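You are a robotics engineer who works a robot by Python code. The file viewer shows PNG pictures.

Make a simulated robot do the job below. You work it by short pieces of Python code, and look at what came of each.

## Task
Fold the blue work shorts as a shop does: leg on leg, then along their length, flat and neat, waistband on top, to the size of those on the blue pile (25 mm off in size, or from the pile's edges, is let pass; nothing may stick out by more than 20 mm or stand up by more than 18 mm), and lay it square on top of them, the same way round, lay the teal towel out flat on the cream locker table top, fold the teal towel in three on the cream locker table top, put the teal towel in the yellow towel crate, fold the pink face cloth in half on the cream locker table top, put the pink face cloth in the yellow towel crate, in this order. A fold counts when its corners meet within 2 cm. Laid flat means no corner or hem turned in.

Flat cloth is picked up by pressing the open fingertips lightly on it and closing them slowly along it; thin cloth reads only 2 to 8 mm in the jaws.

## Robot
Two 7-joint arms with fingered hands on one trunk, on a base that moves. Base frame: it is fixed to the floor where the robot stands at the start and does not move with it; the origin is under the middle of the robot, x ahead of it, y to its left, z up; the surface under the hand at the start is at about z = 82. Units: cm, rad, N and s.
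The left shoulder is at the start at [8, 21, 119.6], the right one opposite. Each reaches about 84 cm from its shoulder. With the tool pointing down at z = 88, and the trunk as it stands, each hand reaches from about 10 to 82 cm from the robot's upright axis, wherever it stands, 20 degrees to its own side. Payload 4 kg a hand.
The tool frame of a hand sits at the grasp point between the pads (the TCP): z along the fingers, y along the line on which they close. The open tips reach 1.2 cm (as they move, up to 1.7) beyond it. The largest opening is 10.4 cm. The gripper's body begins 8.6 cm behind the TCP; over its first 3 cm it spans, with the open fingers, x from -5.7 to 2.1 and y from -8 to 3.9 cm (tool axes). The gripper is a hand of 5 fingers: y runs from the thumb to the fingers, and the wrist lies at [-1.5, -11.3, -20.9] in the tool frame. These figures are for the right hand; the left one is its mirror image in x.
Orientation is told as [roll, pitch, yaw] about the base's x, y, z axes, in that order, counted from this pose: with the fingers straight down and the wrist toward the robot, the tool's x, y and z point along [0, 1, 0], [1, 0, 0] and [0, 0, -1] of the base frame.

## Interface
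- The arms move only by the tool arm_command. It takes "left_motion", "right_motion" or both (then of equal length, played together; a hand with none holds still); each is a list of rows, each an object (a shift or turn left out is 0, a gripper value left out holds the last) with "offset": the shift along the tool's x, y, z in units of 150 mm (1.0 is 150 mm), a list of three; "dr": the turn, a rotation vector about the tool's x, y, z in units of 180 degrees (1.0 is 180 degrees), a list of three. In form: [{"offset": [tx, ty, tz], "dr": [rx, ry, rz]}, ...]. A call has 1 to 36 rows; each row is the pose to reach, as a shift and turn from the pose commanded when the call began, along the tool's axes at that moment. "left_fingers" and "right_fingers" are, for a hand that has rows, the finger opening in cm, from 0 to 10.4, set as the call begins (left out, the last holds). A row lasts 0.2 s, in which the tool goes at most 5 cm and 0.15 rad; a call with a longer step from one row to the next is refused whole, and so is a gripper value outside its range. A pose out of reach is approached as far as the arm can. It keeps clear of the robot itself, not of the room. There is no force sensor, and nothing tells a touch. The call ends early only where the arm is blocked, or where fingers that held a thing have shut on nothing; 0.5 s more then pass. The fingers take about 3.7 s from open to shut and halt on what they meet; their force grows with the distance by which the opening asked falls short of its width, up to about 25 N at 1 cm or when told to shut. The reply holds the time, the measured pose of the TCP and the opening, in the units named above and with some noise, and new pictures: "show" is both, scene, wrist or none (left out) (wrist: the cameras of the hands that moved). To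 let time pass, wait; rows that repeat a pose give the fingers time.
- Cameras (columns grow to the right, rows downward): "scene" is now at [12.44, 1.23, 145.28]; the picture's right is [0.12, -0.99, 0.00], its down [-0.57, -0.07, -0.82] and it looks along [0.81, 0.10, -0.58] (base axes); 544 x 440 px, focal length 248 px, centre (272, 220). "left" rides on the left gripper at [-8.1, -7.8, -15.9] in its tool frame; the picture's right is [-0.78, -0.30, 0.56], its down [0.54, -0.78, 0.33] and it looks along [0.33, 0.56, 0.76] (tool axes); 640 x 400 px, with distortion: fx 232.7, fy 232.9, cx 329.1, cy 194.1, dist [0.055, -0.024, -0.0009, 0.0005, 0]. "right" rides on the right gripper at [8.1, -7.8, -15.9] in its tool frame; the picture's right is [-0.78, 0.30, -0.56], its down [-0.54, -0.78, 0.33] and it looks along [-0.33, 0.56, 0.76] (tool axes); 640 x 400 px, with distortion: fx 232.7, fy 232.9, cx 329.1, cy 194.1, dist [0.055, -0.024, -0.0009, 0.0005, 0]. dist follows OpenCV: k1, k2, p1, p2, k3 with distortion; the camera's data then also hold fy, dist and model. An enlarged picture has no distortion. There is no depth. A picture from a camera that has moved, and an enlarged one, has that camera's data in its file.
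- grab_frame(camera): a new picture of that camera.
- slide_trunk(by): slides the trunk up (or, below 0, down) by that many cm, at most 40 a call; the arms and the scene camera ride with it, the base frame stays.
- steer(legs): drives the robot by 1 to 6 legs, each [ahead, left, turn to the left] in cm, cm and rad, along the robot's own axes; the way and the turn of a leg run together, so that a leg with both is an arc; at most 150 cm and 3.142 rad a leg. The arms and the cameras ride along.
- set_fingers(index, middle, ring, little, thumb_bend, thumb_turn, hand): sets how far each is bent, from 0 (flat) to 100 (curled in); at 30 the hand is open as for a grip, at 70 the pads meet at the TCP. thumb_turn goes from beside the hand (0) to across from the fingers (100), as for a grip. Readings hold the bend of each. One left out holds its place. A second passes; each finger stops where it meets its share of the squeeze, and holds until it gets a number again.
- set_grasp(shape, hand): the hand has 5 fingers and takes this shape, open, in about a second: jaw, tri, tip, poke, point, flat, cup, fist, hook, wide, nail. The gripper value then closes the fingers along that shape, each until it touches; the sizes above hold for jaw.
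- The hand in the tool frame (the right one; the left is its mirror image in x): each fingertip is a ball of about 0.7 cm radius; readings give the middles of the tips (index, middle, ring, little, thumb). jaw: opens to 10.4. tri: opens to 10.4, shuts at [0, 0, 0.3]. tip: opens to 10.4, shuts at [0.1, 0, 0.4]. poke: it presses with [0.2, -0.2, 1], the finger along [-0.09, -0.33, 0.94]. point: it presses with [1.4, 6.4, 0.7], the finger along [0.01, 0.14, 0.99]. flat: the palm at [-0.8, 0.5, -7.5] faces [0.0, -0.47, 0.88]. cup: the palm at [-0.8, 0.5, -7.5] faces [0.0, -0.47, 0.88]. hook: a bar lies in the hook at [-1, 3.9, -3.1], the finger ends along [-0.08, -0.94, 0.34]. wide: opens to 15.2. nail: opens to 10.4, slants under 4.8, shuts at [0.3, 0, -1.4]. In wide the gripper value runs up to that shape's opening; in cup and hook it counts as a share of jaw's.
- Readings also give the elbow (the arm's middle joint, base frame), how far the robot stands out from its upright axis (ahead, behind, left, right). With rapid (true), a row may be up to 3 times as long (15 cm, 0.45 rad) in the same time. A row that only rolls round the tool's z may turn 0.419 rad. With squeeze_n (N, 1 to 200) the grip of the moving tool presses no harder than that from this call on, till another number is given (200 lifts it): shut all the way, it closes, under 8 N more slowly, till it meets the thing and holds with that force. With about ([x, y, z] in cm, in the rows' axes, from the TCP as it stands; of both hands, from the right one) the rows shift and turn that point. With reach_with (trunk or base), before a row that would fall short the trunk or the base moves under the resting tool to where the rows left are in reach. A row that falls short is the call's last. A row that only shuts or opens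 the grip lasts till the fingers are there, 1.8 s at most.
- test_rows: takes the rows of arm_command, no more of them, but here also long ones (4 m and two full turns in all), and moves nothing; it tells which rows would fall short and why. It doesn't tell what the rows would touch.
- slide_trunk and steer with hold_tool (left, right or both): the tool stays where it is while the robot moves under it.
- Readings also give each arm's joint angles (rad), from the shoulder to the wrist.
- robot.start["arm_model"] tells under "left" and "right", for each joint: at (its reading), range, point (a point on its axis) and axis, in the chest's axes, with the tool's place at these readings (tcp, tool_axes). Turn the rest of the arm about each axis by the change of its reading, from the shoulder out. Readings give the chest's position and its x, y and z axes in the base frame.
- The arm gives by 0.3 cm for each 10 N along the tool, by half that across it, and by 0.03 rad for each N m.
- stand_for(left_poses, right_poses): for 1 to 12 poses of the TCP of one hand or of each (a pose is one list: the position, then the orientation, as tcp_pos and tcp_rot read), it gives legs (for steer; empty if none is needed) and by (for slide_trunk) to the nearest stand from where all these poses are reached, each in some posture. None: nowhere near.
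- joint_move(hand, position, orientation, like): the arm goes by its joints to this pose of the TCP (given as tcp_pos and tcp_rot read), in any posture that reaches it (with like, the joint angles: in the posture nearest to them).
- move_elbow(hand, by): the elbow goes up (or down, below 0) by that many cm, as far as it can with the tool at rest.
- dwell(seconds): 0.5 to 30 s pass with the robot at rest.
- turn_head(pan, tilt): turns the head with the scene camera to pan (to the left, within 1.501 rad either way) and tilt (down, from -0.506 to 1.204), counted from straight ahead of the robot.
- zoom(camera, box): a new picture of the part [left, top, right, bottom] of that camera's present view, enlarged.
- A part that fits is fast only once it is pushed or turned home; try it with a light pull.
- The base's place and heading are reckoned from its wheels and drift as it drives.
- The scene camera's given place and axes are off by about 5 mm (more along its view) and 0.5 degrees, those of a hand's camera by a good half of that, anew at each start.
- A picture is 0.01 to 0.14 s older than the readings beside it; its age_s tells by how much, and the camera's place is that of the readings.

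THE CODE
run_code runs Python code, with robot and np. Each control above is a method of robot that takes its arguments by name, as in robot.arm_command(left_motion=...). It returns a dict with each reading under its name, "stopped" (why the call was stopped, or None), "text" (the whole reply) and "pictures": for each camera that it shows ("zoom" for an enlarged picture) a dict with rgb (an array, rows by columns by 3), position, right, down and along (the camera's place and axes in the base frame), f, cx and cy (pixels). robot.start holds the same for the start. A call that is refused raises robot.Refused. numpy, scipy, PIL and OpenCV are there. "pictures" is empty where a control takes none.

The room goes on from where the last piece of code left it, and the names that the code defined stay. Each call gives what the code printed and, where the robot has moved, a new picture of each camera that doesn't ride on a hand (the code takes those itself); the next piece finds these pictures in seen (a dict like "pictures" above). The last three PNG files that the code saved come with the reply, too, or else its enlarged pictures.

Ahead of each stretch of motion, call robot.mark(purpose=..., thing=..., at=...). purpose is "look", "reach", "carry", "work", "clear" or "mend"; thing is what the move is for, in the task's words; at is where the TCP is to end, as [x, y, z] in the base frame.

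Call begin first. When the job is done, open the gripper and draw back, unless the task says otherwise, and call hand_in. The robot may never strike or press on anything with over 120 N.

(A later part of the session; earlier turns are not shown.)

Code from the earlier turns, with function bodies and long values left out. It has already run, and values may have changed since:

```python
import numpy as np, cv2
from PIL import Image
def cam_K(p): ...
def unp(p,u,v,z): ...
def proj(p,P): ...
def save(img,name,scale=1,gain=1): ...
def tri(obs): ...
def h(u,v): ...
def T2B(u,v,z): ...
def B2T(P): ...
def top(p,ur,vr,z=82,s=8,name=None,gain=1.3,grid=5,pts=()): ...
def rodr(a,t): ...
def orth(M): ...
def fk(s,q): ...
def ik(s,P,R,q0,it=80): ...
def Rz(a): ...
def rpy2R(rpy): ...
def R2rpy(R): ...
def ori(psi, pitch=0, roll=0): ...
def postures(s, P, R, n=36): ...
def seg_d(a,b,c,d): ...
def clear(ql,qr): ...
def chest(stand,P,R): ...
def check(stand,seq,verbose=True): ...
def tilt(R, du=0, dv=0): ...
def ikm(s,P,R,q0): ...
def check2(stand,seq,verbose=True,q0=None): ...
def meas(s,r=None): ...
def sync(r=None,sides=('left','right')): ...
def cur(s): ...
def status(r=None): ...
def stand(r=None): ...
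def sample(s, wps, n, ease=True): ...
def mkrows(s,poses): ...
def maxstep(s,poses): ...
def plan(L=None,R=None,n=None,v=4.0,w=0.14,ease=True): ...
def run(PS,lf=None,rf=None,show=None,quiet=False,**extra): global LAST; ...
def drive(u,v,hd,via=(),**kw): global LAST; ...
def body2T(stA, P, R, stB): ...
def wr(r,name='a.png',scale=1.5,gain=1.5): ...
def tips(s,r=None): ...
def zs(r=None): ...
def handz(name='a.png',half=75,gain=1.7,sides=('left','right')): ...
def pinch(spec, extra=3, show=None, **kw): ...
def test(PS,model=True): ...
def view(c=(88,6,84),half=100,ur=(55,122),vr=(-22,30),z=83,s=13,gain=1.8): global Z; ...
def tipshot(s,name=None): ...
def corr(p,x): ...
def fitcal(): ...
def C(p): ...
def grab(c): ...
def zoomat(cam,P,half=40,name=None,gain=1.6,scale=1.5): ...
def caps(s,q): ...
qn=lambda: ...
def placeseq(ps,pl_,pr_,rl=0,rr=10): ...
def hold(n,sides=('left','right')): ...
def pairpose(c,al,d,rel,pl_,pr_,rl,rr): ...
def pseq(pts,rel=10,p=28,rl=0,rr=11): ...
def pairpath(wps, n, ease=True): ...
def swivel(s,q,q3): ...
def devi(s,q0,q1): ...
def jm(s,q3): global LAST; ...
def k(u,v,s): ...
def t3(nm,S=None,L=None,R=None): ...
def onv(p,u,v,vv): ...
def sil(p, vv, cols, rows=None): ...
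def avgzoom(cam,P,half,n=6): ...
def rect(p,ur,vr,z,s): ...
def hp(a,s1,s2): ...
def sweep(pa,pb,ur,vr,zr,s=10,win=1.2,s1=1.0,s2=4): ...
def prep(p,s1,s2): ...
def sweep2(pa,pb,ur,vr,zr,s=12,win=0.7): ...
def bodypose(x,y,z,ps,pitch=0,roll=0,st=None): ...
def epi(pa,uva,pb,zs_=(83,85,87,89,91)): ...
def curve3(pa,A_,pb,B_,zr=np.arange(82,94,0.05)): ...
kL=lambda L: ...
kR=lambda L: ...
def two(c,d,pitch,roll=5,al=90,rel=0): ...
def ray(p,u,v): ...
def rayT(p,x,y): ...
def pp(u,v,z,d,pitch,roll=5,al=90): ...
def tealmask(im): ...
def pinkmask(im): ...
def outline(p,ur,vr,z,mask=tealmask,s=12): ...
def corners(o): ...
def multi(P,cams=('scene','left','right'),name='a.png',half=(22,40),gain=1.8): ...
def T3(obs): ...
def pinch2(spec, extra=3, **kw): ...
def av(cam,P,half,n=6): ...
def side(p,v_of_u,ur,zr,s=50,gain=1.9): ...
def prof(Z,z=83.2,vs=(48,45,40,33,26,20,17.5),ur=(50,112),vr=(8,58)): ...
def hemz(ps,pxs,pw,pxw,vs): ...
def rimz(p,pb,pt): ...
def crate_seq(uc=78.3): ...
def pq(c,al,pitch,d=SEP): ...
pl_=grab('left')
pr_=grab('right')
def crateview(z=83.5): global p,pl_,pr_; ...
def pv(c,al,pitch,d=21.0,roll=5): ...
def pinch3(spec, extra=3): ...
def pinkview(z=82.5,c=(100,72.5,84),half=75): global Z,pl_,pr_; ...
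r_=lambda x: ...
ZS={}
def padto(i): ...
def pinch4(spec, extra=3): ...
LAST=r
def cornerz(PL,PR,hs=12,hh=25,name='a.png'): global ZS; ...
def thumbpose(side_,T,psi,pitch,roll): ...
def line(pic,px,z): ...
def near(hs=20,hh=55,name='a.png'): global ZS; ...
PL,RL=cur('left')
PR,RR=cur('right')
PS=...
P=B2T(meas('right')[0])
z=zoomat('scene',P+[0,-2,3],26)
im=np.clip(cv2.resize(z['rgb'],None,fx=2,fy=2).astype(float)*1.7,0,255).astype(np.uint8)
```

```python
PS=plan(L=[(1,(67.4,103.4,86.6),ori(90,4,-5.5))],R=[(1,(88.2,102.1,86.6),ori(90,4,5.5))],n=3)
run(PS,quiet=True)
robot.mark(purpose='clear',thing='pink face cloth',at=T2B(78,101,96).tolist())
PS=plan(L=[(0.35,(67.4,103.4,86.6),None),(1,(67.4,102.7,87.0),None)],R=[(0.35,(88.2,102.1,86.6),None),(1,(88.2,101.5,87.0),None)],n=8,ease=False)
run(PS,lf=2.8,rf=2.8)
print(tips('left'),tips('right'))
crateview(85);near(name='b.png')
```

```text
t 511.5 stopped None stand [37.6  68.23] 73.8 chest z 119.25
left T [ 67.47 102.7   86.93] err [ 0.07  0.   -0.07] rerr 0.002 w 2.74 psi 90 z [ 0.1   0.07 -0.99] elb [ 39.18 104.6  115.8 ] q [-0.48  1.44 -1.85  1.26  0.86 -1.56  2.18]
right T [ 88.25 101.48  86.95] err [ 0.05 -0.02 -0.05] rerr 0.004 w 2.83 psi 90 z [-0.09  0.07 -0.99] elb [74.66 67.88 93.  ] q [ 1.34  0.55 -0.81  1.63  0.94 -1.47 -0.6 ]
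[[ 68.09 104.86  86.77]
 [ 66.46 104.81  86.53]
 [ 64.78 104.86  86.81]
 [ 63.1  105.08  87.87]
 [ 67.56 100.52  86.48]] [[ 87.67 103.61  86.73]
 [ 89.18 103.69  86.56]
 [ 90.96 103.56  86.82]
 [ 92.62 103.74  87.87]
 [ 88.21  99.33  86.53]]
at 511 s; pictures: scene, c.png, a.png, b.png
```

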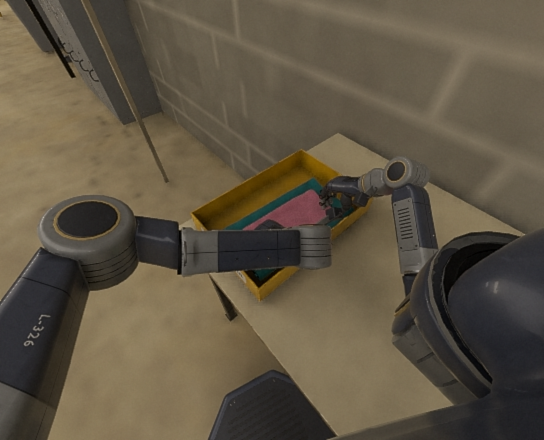

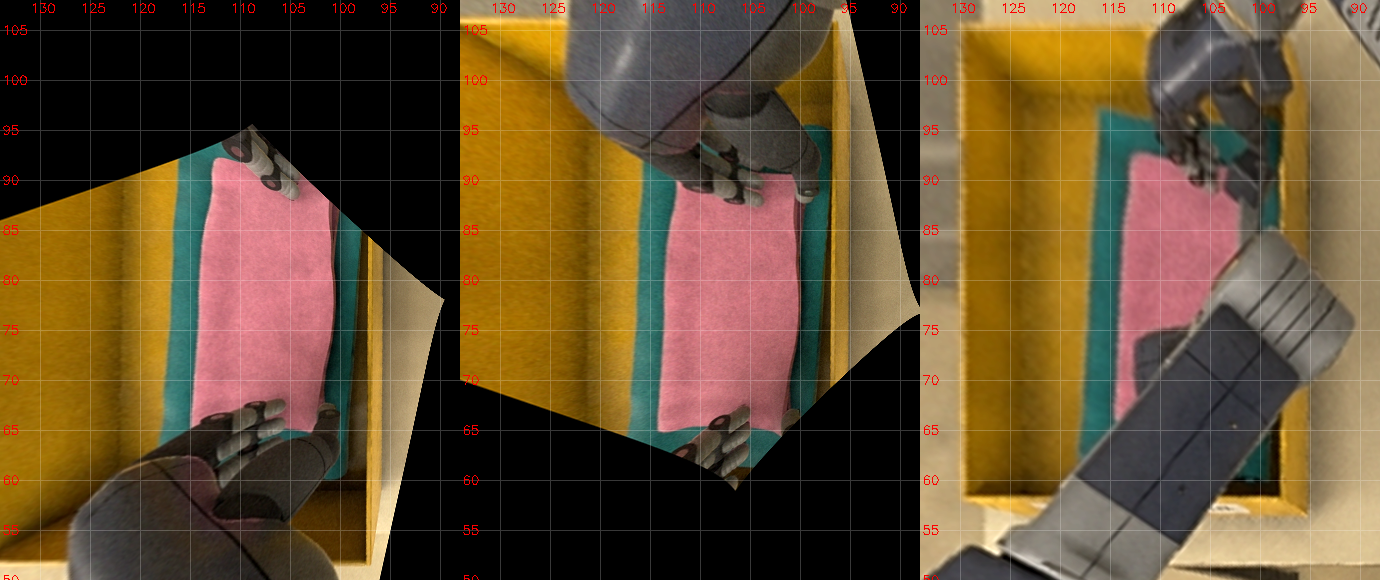

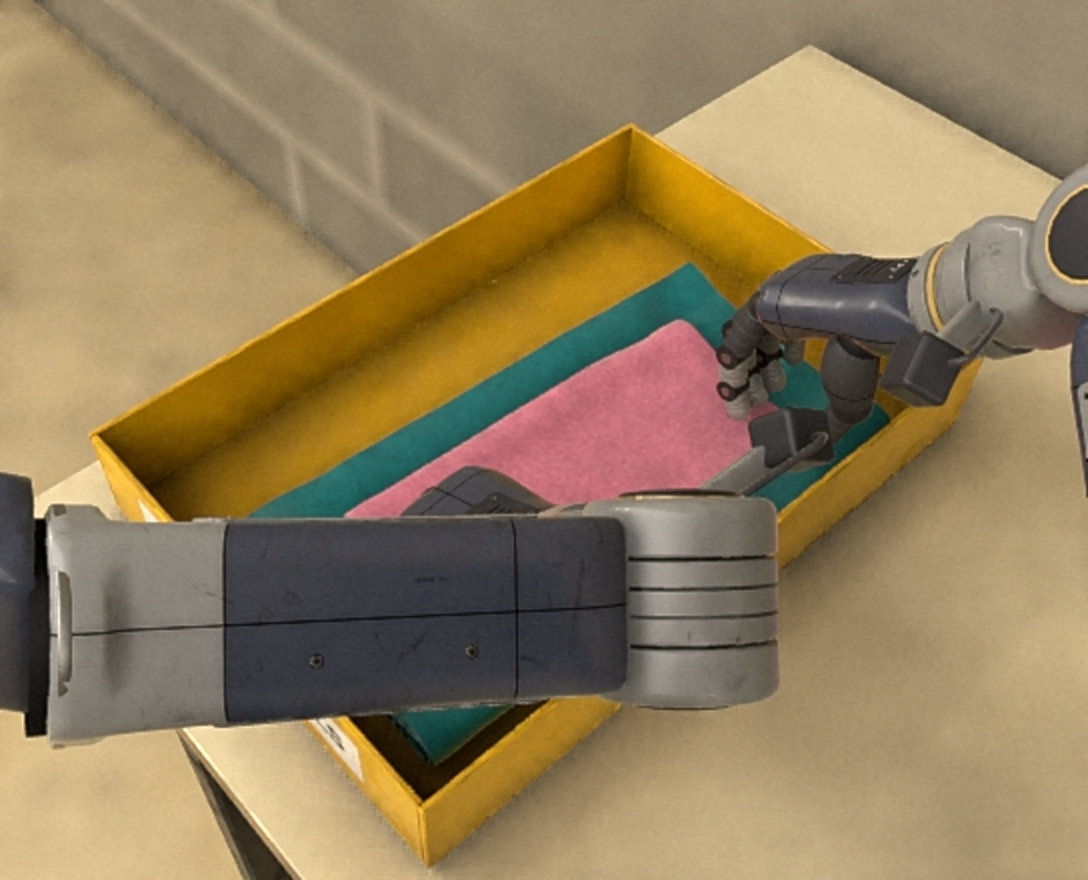

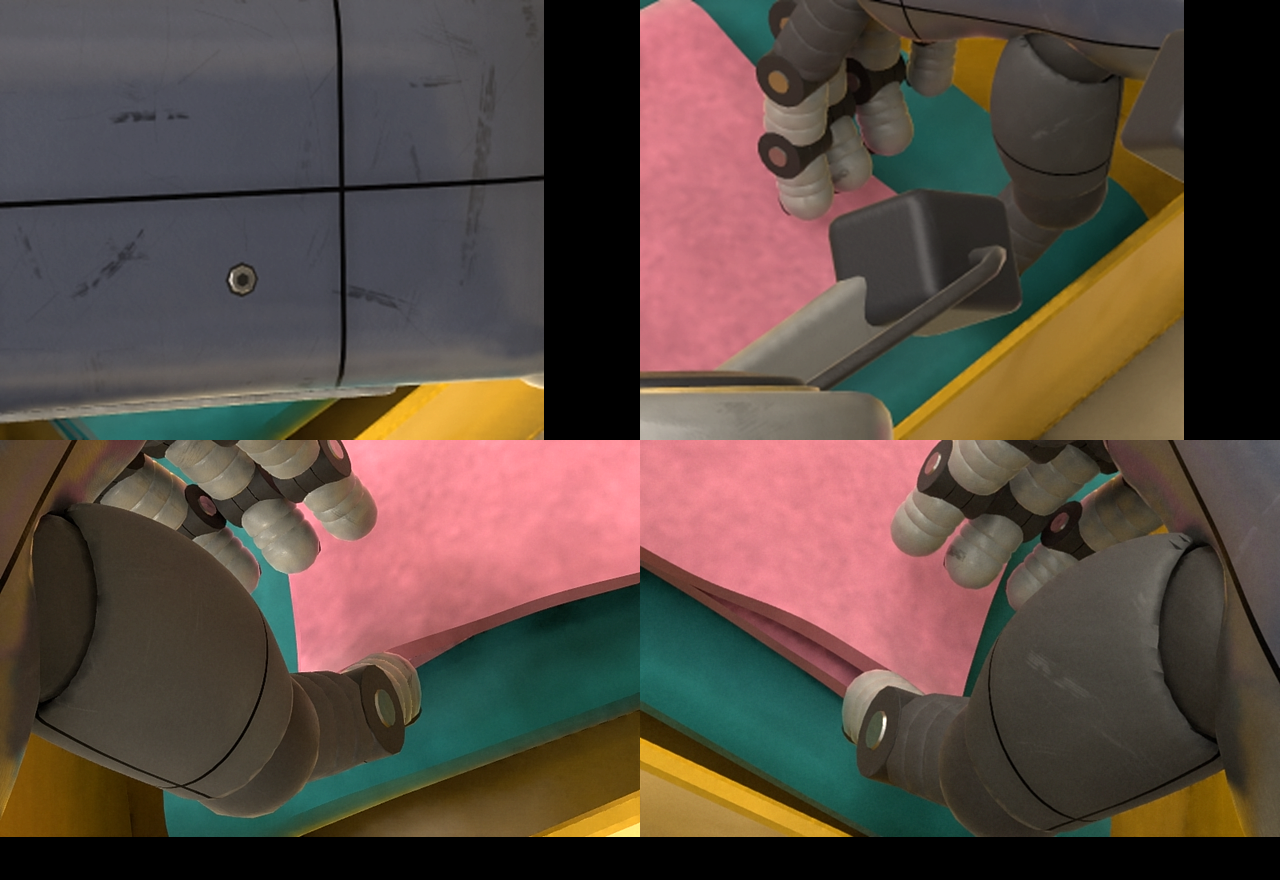

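```python
robot.mark(purpose='clear',thing='pink face cloth',at=T2B(78,105,97).tolist())
PS=plan(L=[(0.4,(67.4,102.7,90.5),None),(1,(66,106,97),ori(90,-8,-5))],R=[(0.4,(88.2,101.6,90.5),None),(1,(90.5,104.5,97),ori(90,-8,5))],n=6)
ok=test(PS)
if ok: run(PS,lf=5,rf=5)
crateview(85)
cornerz((65,102,85.3),(90,100.2,85.6),12,22,'b.png')
```

```text
n [6, 6] [array([2.55, 0.08]), array([2.57, 0.08])] every row is in reach
model err 0.0 0.0 min clr 2.1 at 1
t 513.2 stopped None stand [37.59 68.22] 73.8 chest z 119.19
left T [ 66.07 106.01  96.97] err [ 0.07  0.01 -0.03] rerr 0.004 w 4.88 psi 90 z [ 0.09 -0.14 -0.99] elb [ 34.43 108.11 120.6 ] q [-0.29  1.61 -1.63  1.3   1.11 -1.61  1.91]
right T [ 90.49 104.47  97.01] err [-0.01 -0.03  0.01] rerr 0.007 w 4.99 psi 90 z [-0.09 -0.13 -0.99] elb [ 84.42  73.26 101.5 ] q [ 1.1   0.99 -0.75  1.46  1.03 -1.7  -0.31]
at 513 s; pictures: scene, c.png, a.png, b.png
```

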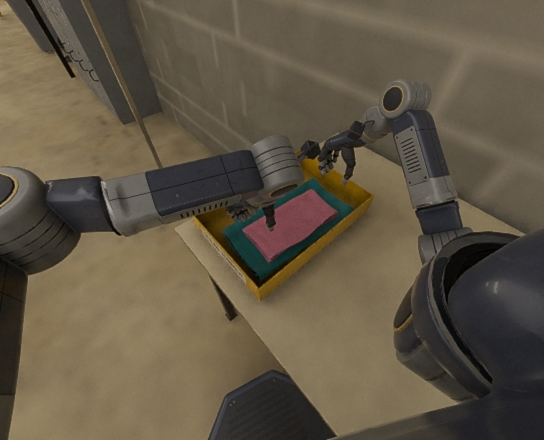

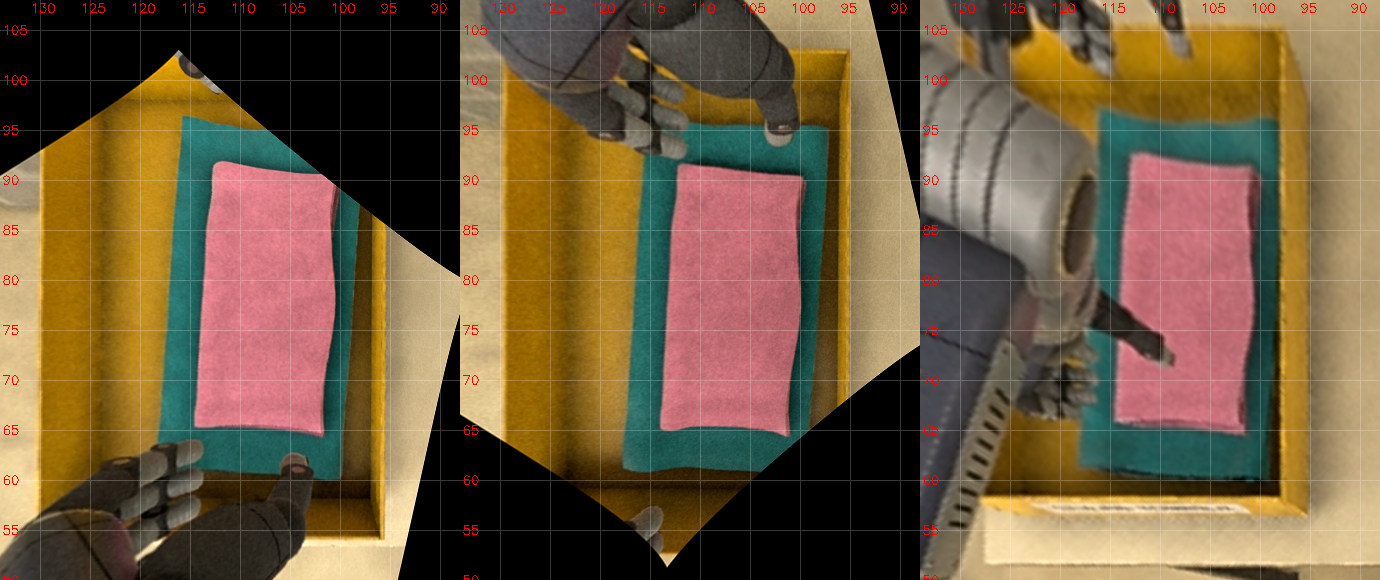

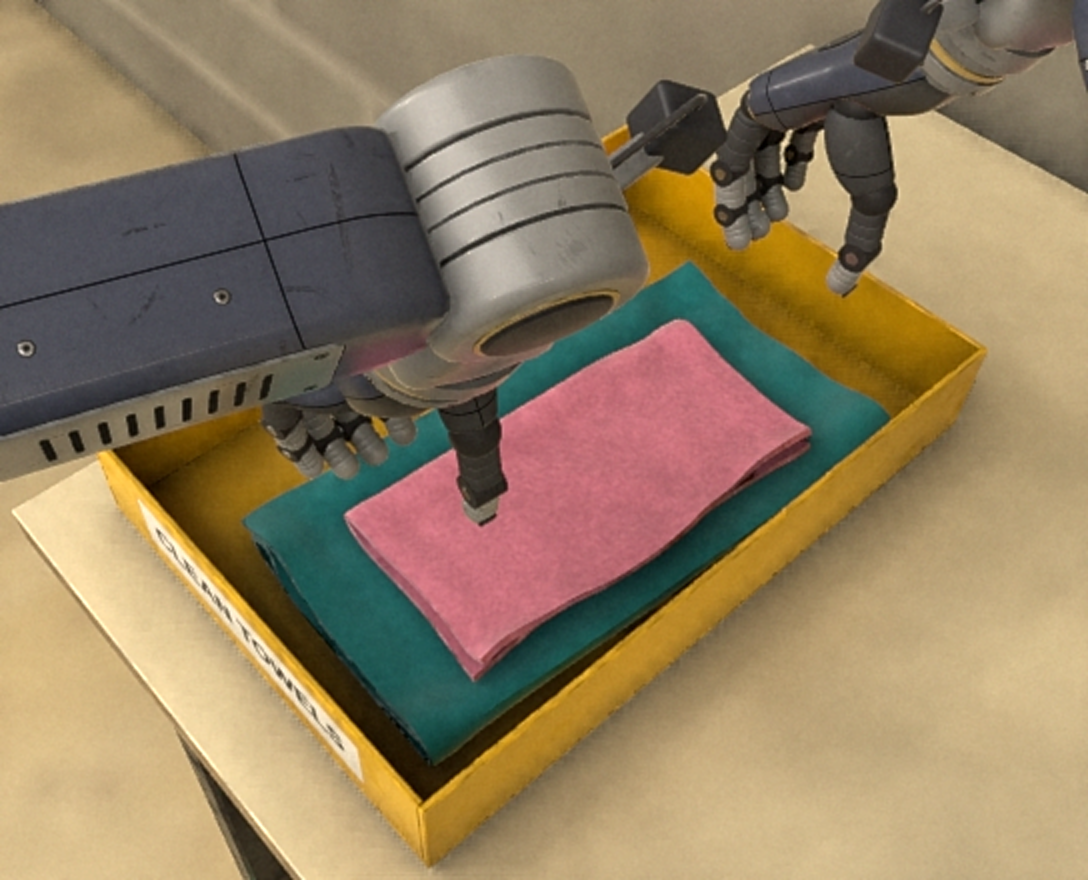

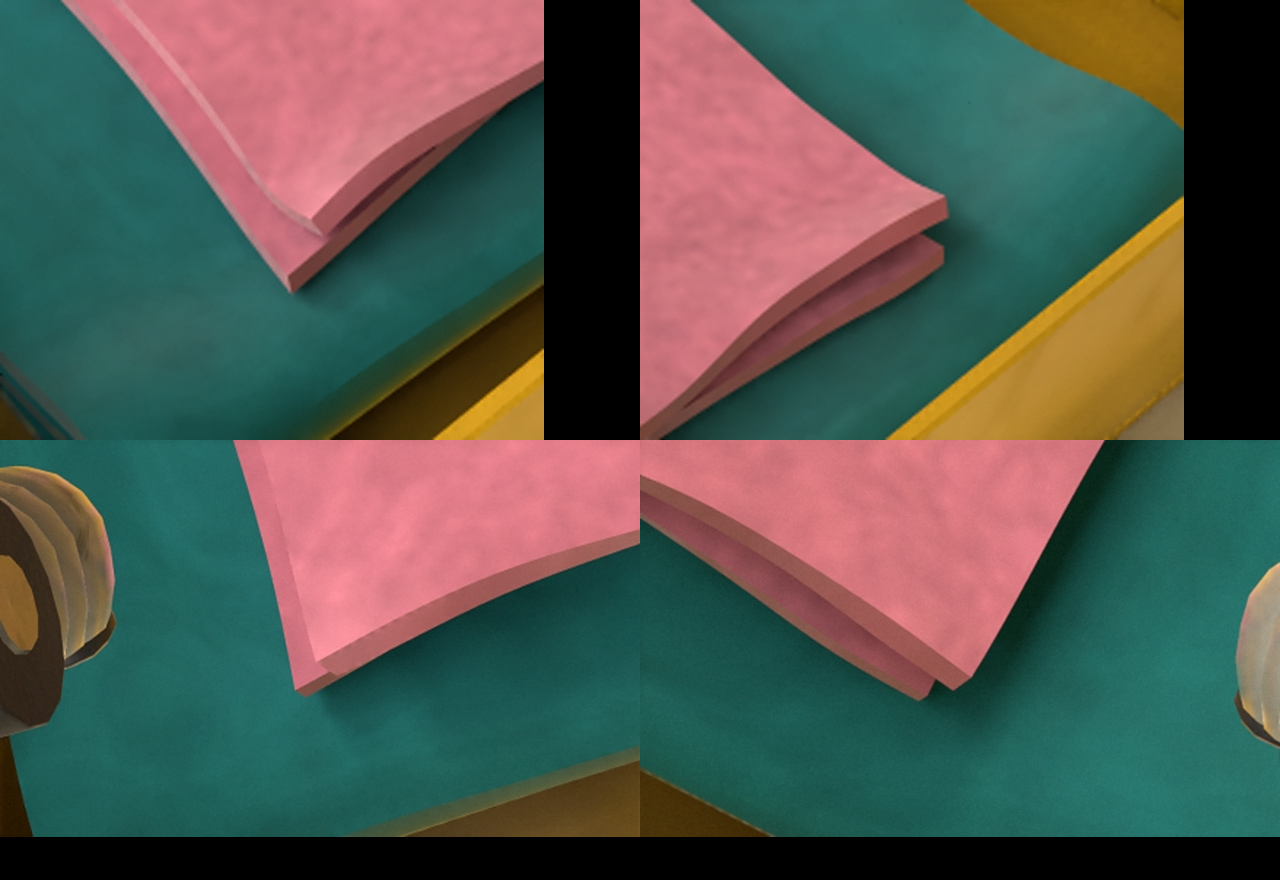

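```python
tl=T3([(ZS['sl'],317,227),(ZS['l'],327,229)]);bl=T3([(ZS['sl'],291,285),(ZS['l'],300,253)])
tr_=T3([(ZS['sr'],307,206),(ZS['r'],322,244)]);br=T3([(ZS['sr'],303,254),(ZS['r'],285,256)])
print('left',tl[0]-bl[0],np.linalg.norm(tl[0]-bl[0]).round(2),'right',tr_[0]-br[0],np.linalg.norm(tr_[0]-br[0]).round(2))
z1=av('scene',(61,115.5,83.5),13,12);z2=av('scene',(60.3,102.5,83.5),13,12)
save(np.hstack([z1['rgb'],z2['rgb']]),'a.png',1.4,2.8)
PS=plan(L=[(1,(52,106,103),ori(75,0,-5))],R=[(1,(109,100,99),ori(90,-5,12))],v=4)
test(PS);check2(stand(),[(PS['left'][-1],PS['right'][-1])],True,qn())
```

```text
left [0.69 0.11 0.88] 1.12 right [0.13 0.27 1.01] 1.05
n [7, 7] [array([2.96, 0.06]), array([3.73, 0.03])] every row is in reach
model err 0.0 0.0 min clr 8.5 at 0
0.0 0.0 clr 18.8 [ 0.21  1.77 -1.52  1.95  1.12 -1.59  1.8 ] [ 1.02  1.45 -0.61  0.32  1.2  -1.61 -0.98] elz 125 114
at 513 s; pictures: scene, a.png
```

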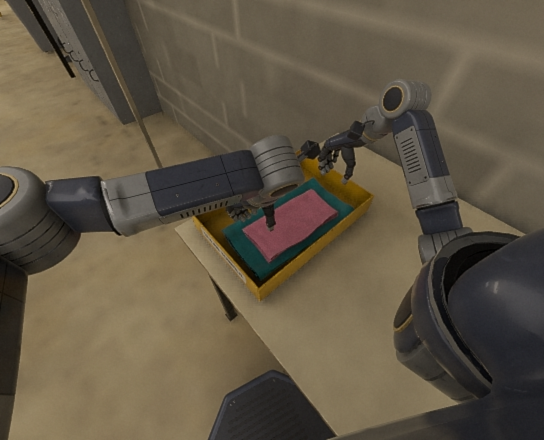

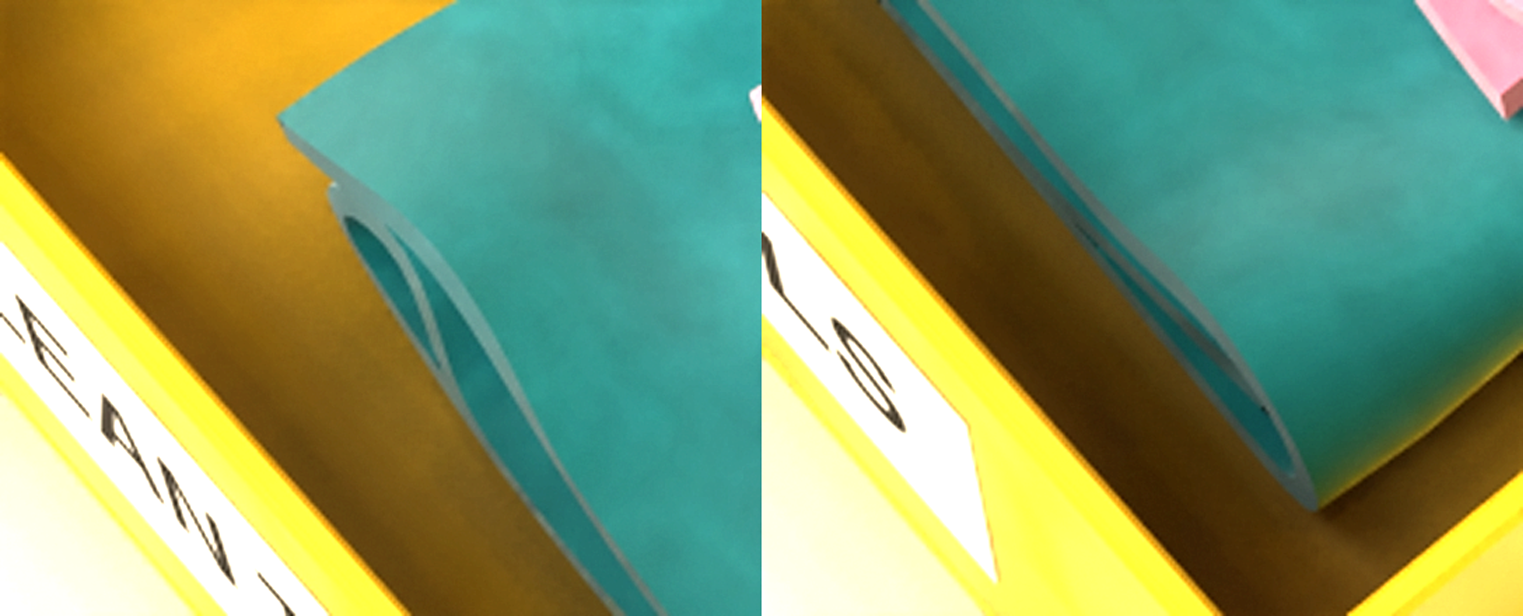

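```python
robot.mark(purpose='clear',thing='pink face cloth',at=T2B(50,108,104).tolist())
PS=plan(L=[(0.4,(61,106,101.5),None),(1,(47,109,104),ori(74,15,-5))],R=[(0.4,(89,99,101.5),None),(1,(82,89,104),ori(74,15,5))],v=4)
ok=test(PS)
if ok: run(PS,lf=7,rf=7)
p=grab('scene');save(p['rgb'],'b.png',2,1.5)
Z=zoomat('scene',(78,110,86),110,'a.png',1.6,2)
top(p,(50,108),(88,134),z=89,s=12,name='c.png',gain=1.6);
```

```text
n [8, 8] [array([3.82, 0.14]), array([3.29, 0.14])] every row is in reach
model err 0.0 0.0 min clr 6.2 at 0
t 515.8 stopped None stand [37.6  68.23] 73.8 chest z 119.34
left T [ 47.02 109.04 103.94] err [ 0.02  0.04 -0.06] rerr 0.004 w 7.11 psi 74 z [ 0.16  0.23 -0.96] elb [ 14.74 110.34 127.1 ] q [ 0.39  1.83 -1.62  2.23  0.85 -1.58  1.93]
right T [ 82.01  88.85 103.97] err [ 0.01 -0.15 -0.03] rerr 0.004 w 6.97 psi 74 z [-0.01  0.27 -0.96] elb [73.54 63.87 93.1 ] q [ 1.66  0.56 -0.52  2.31  1.23 -1.88 -0.15]
at 516 s; pictures: scene, b.png, a.png, c.png
```

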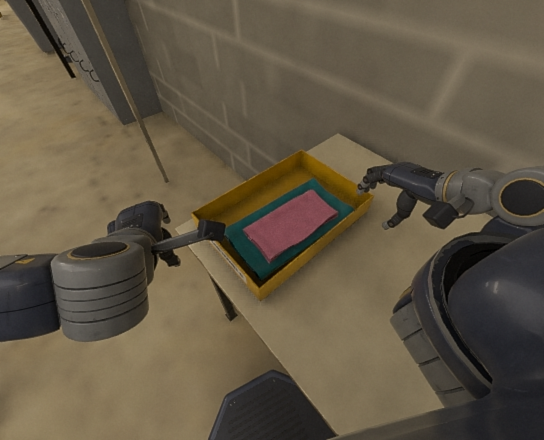

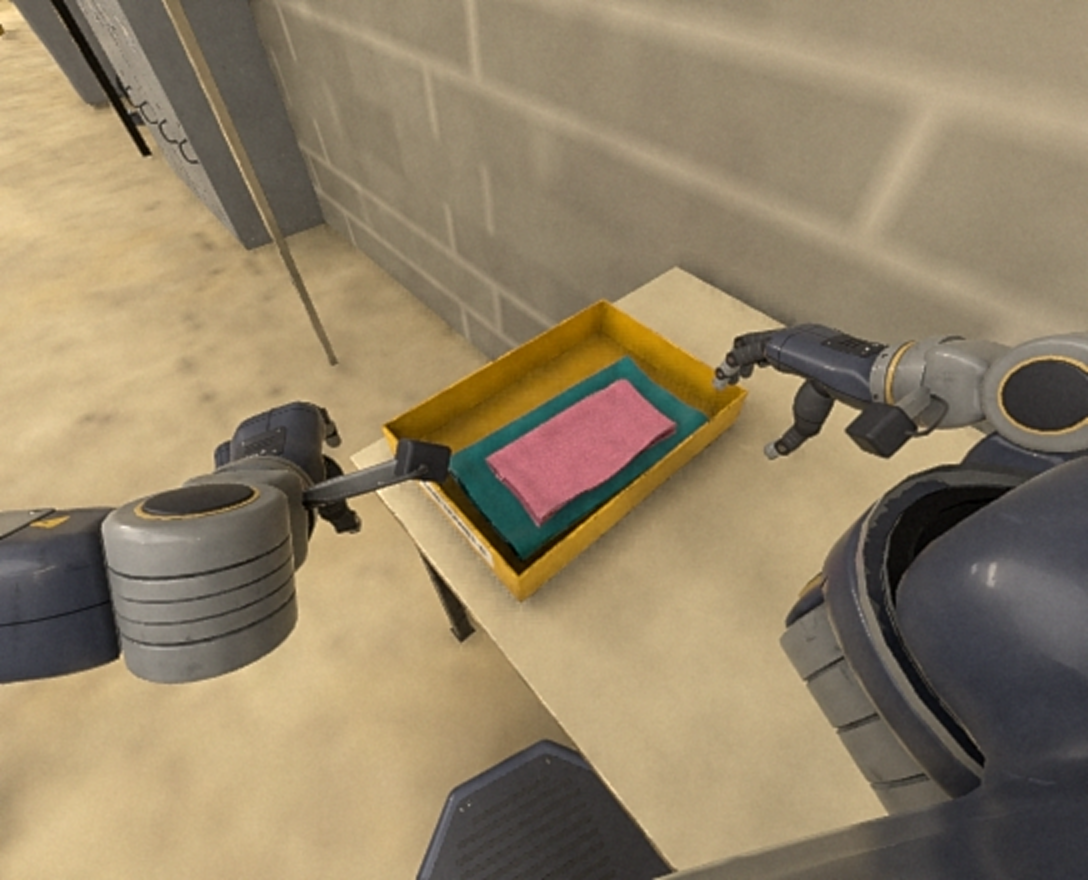

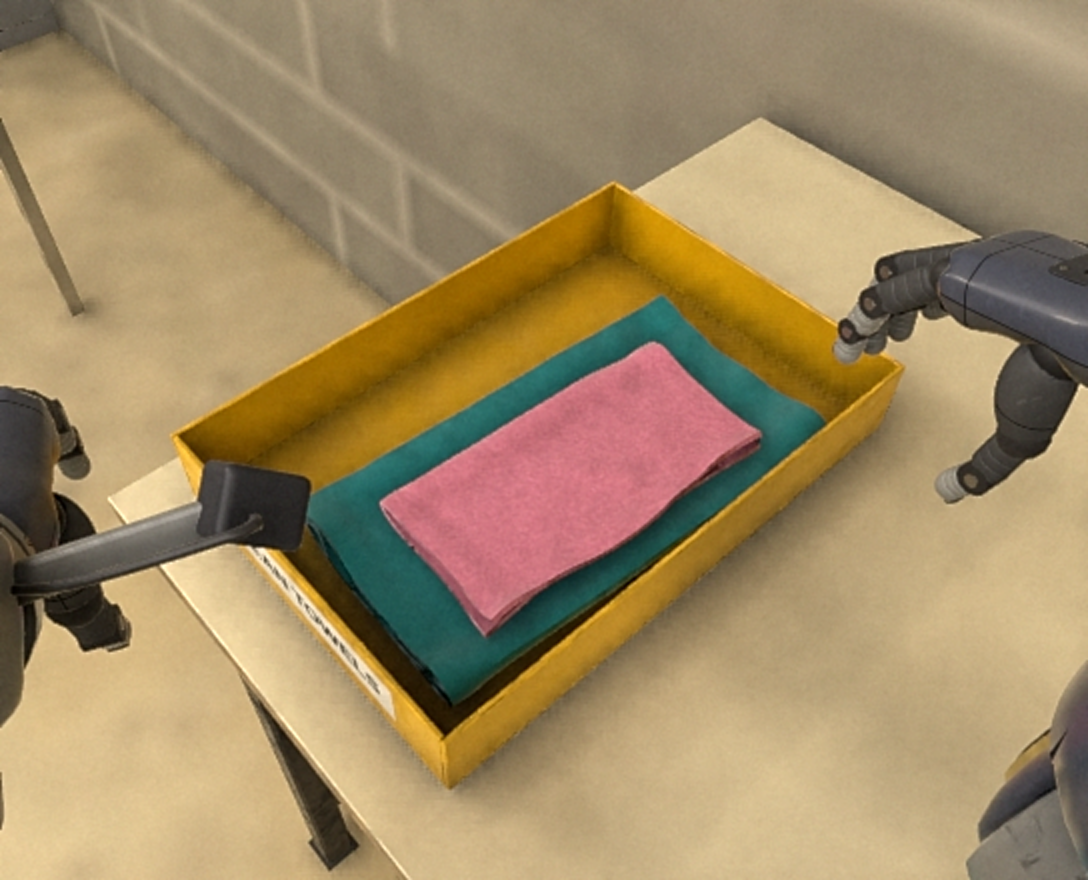

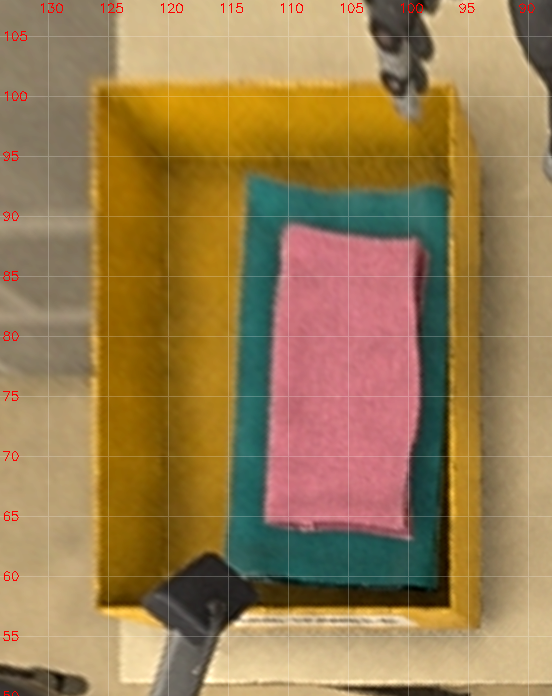

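Request:
hand_in()

```text
Handed in.
```

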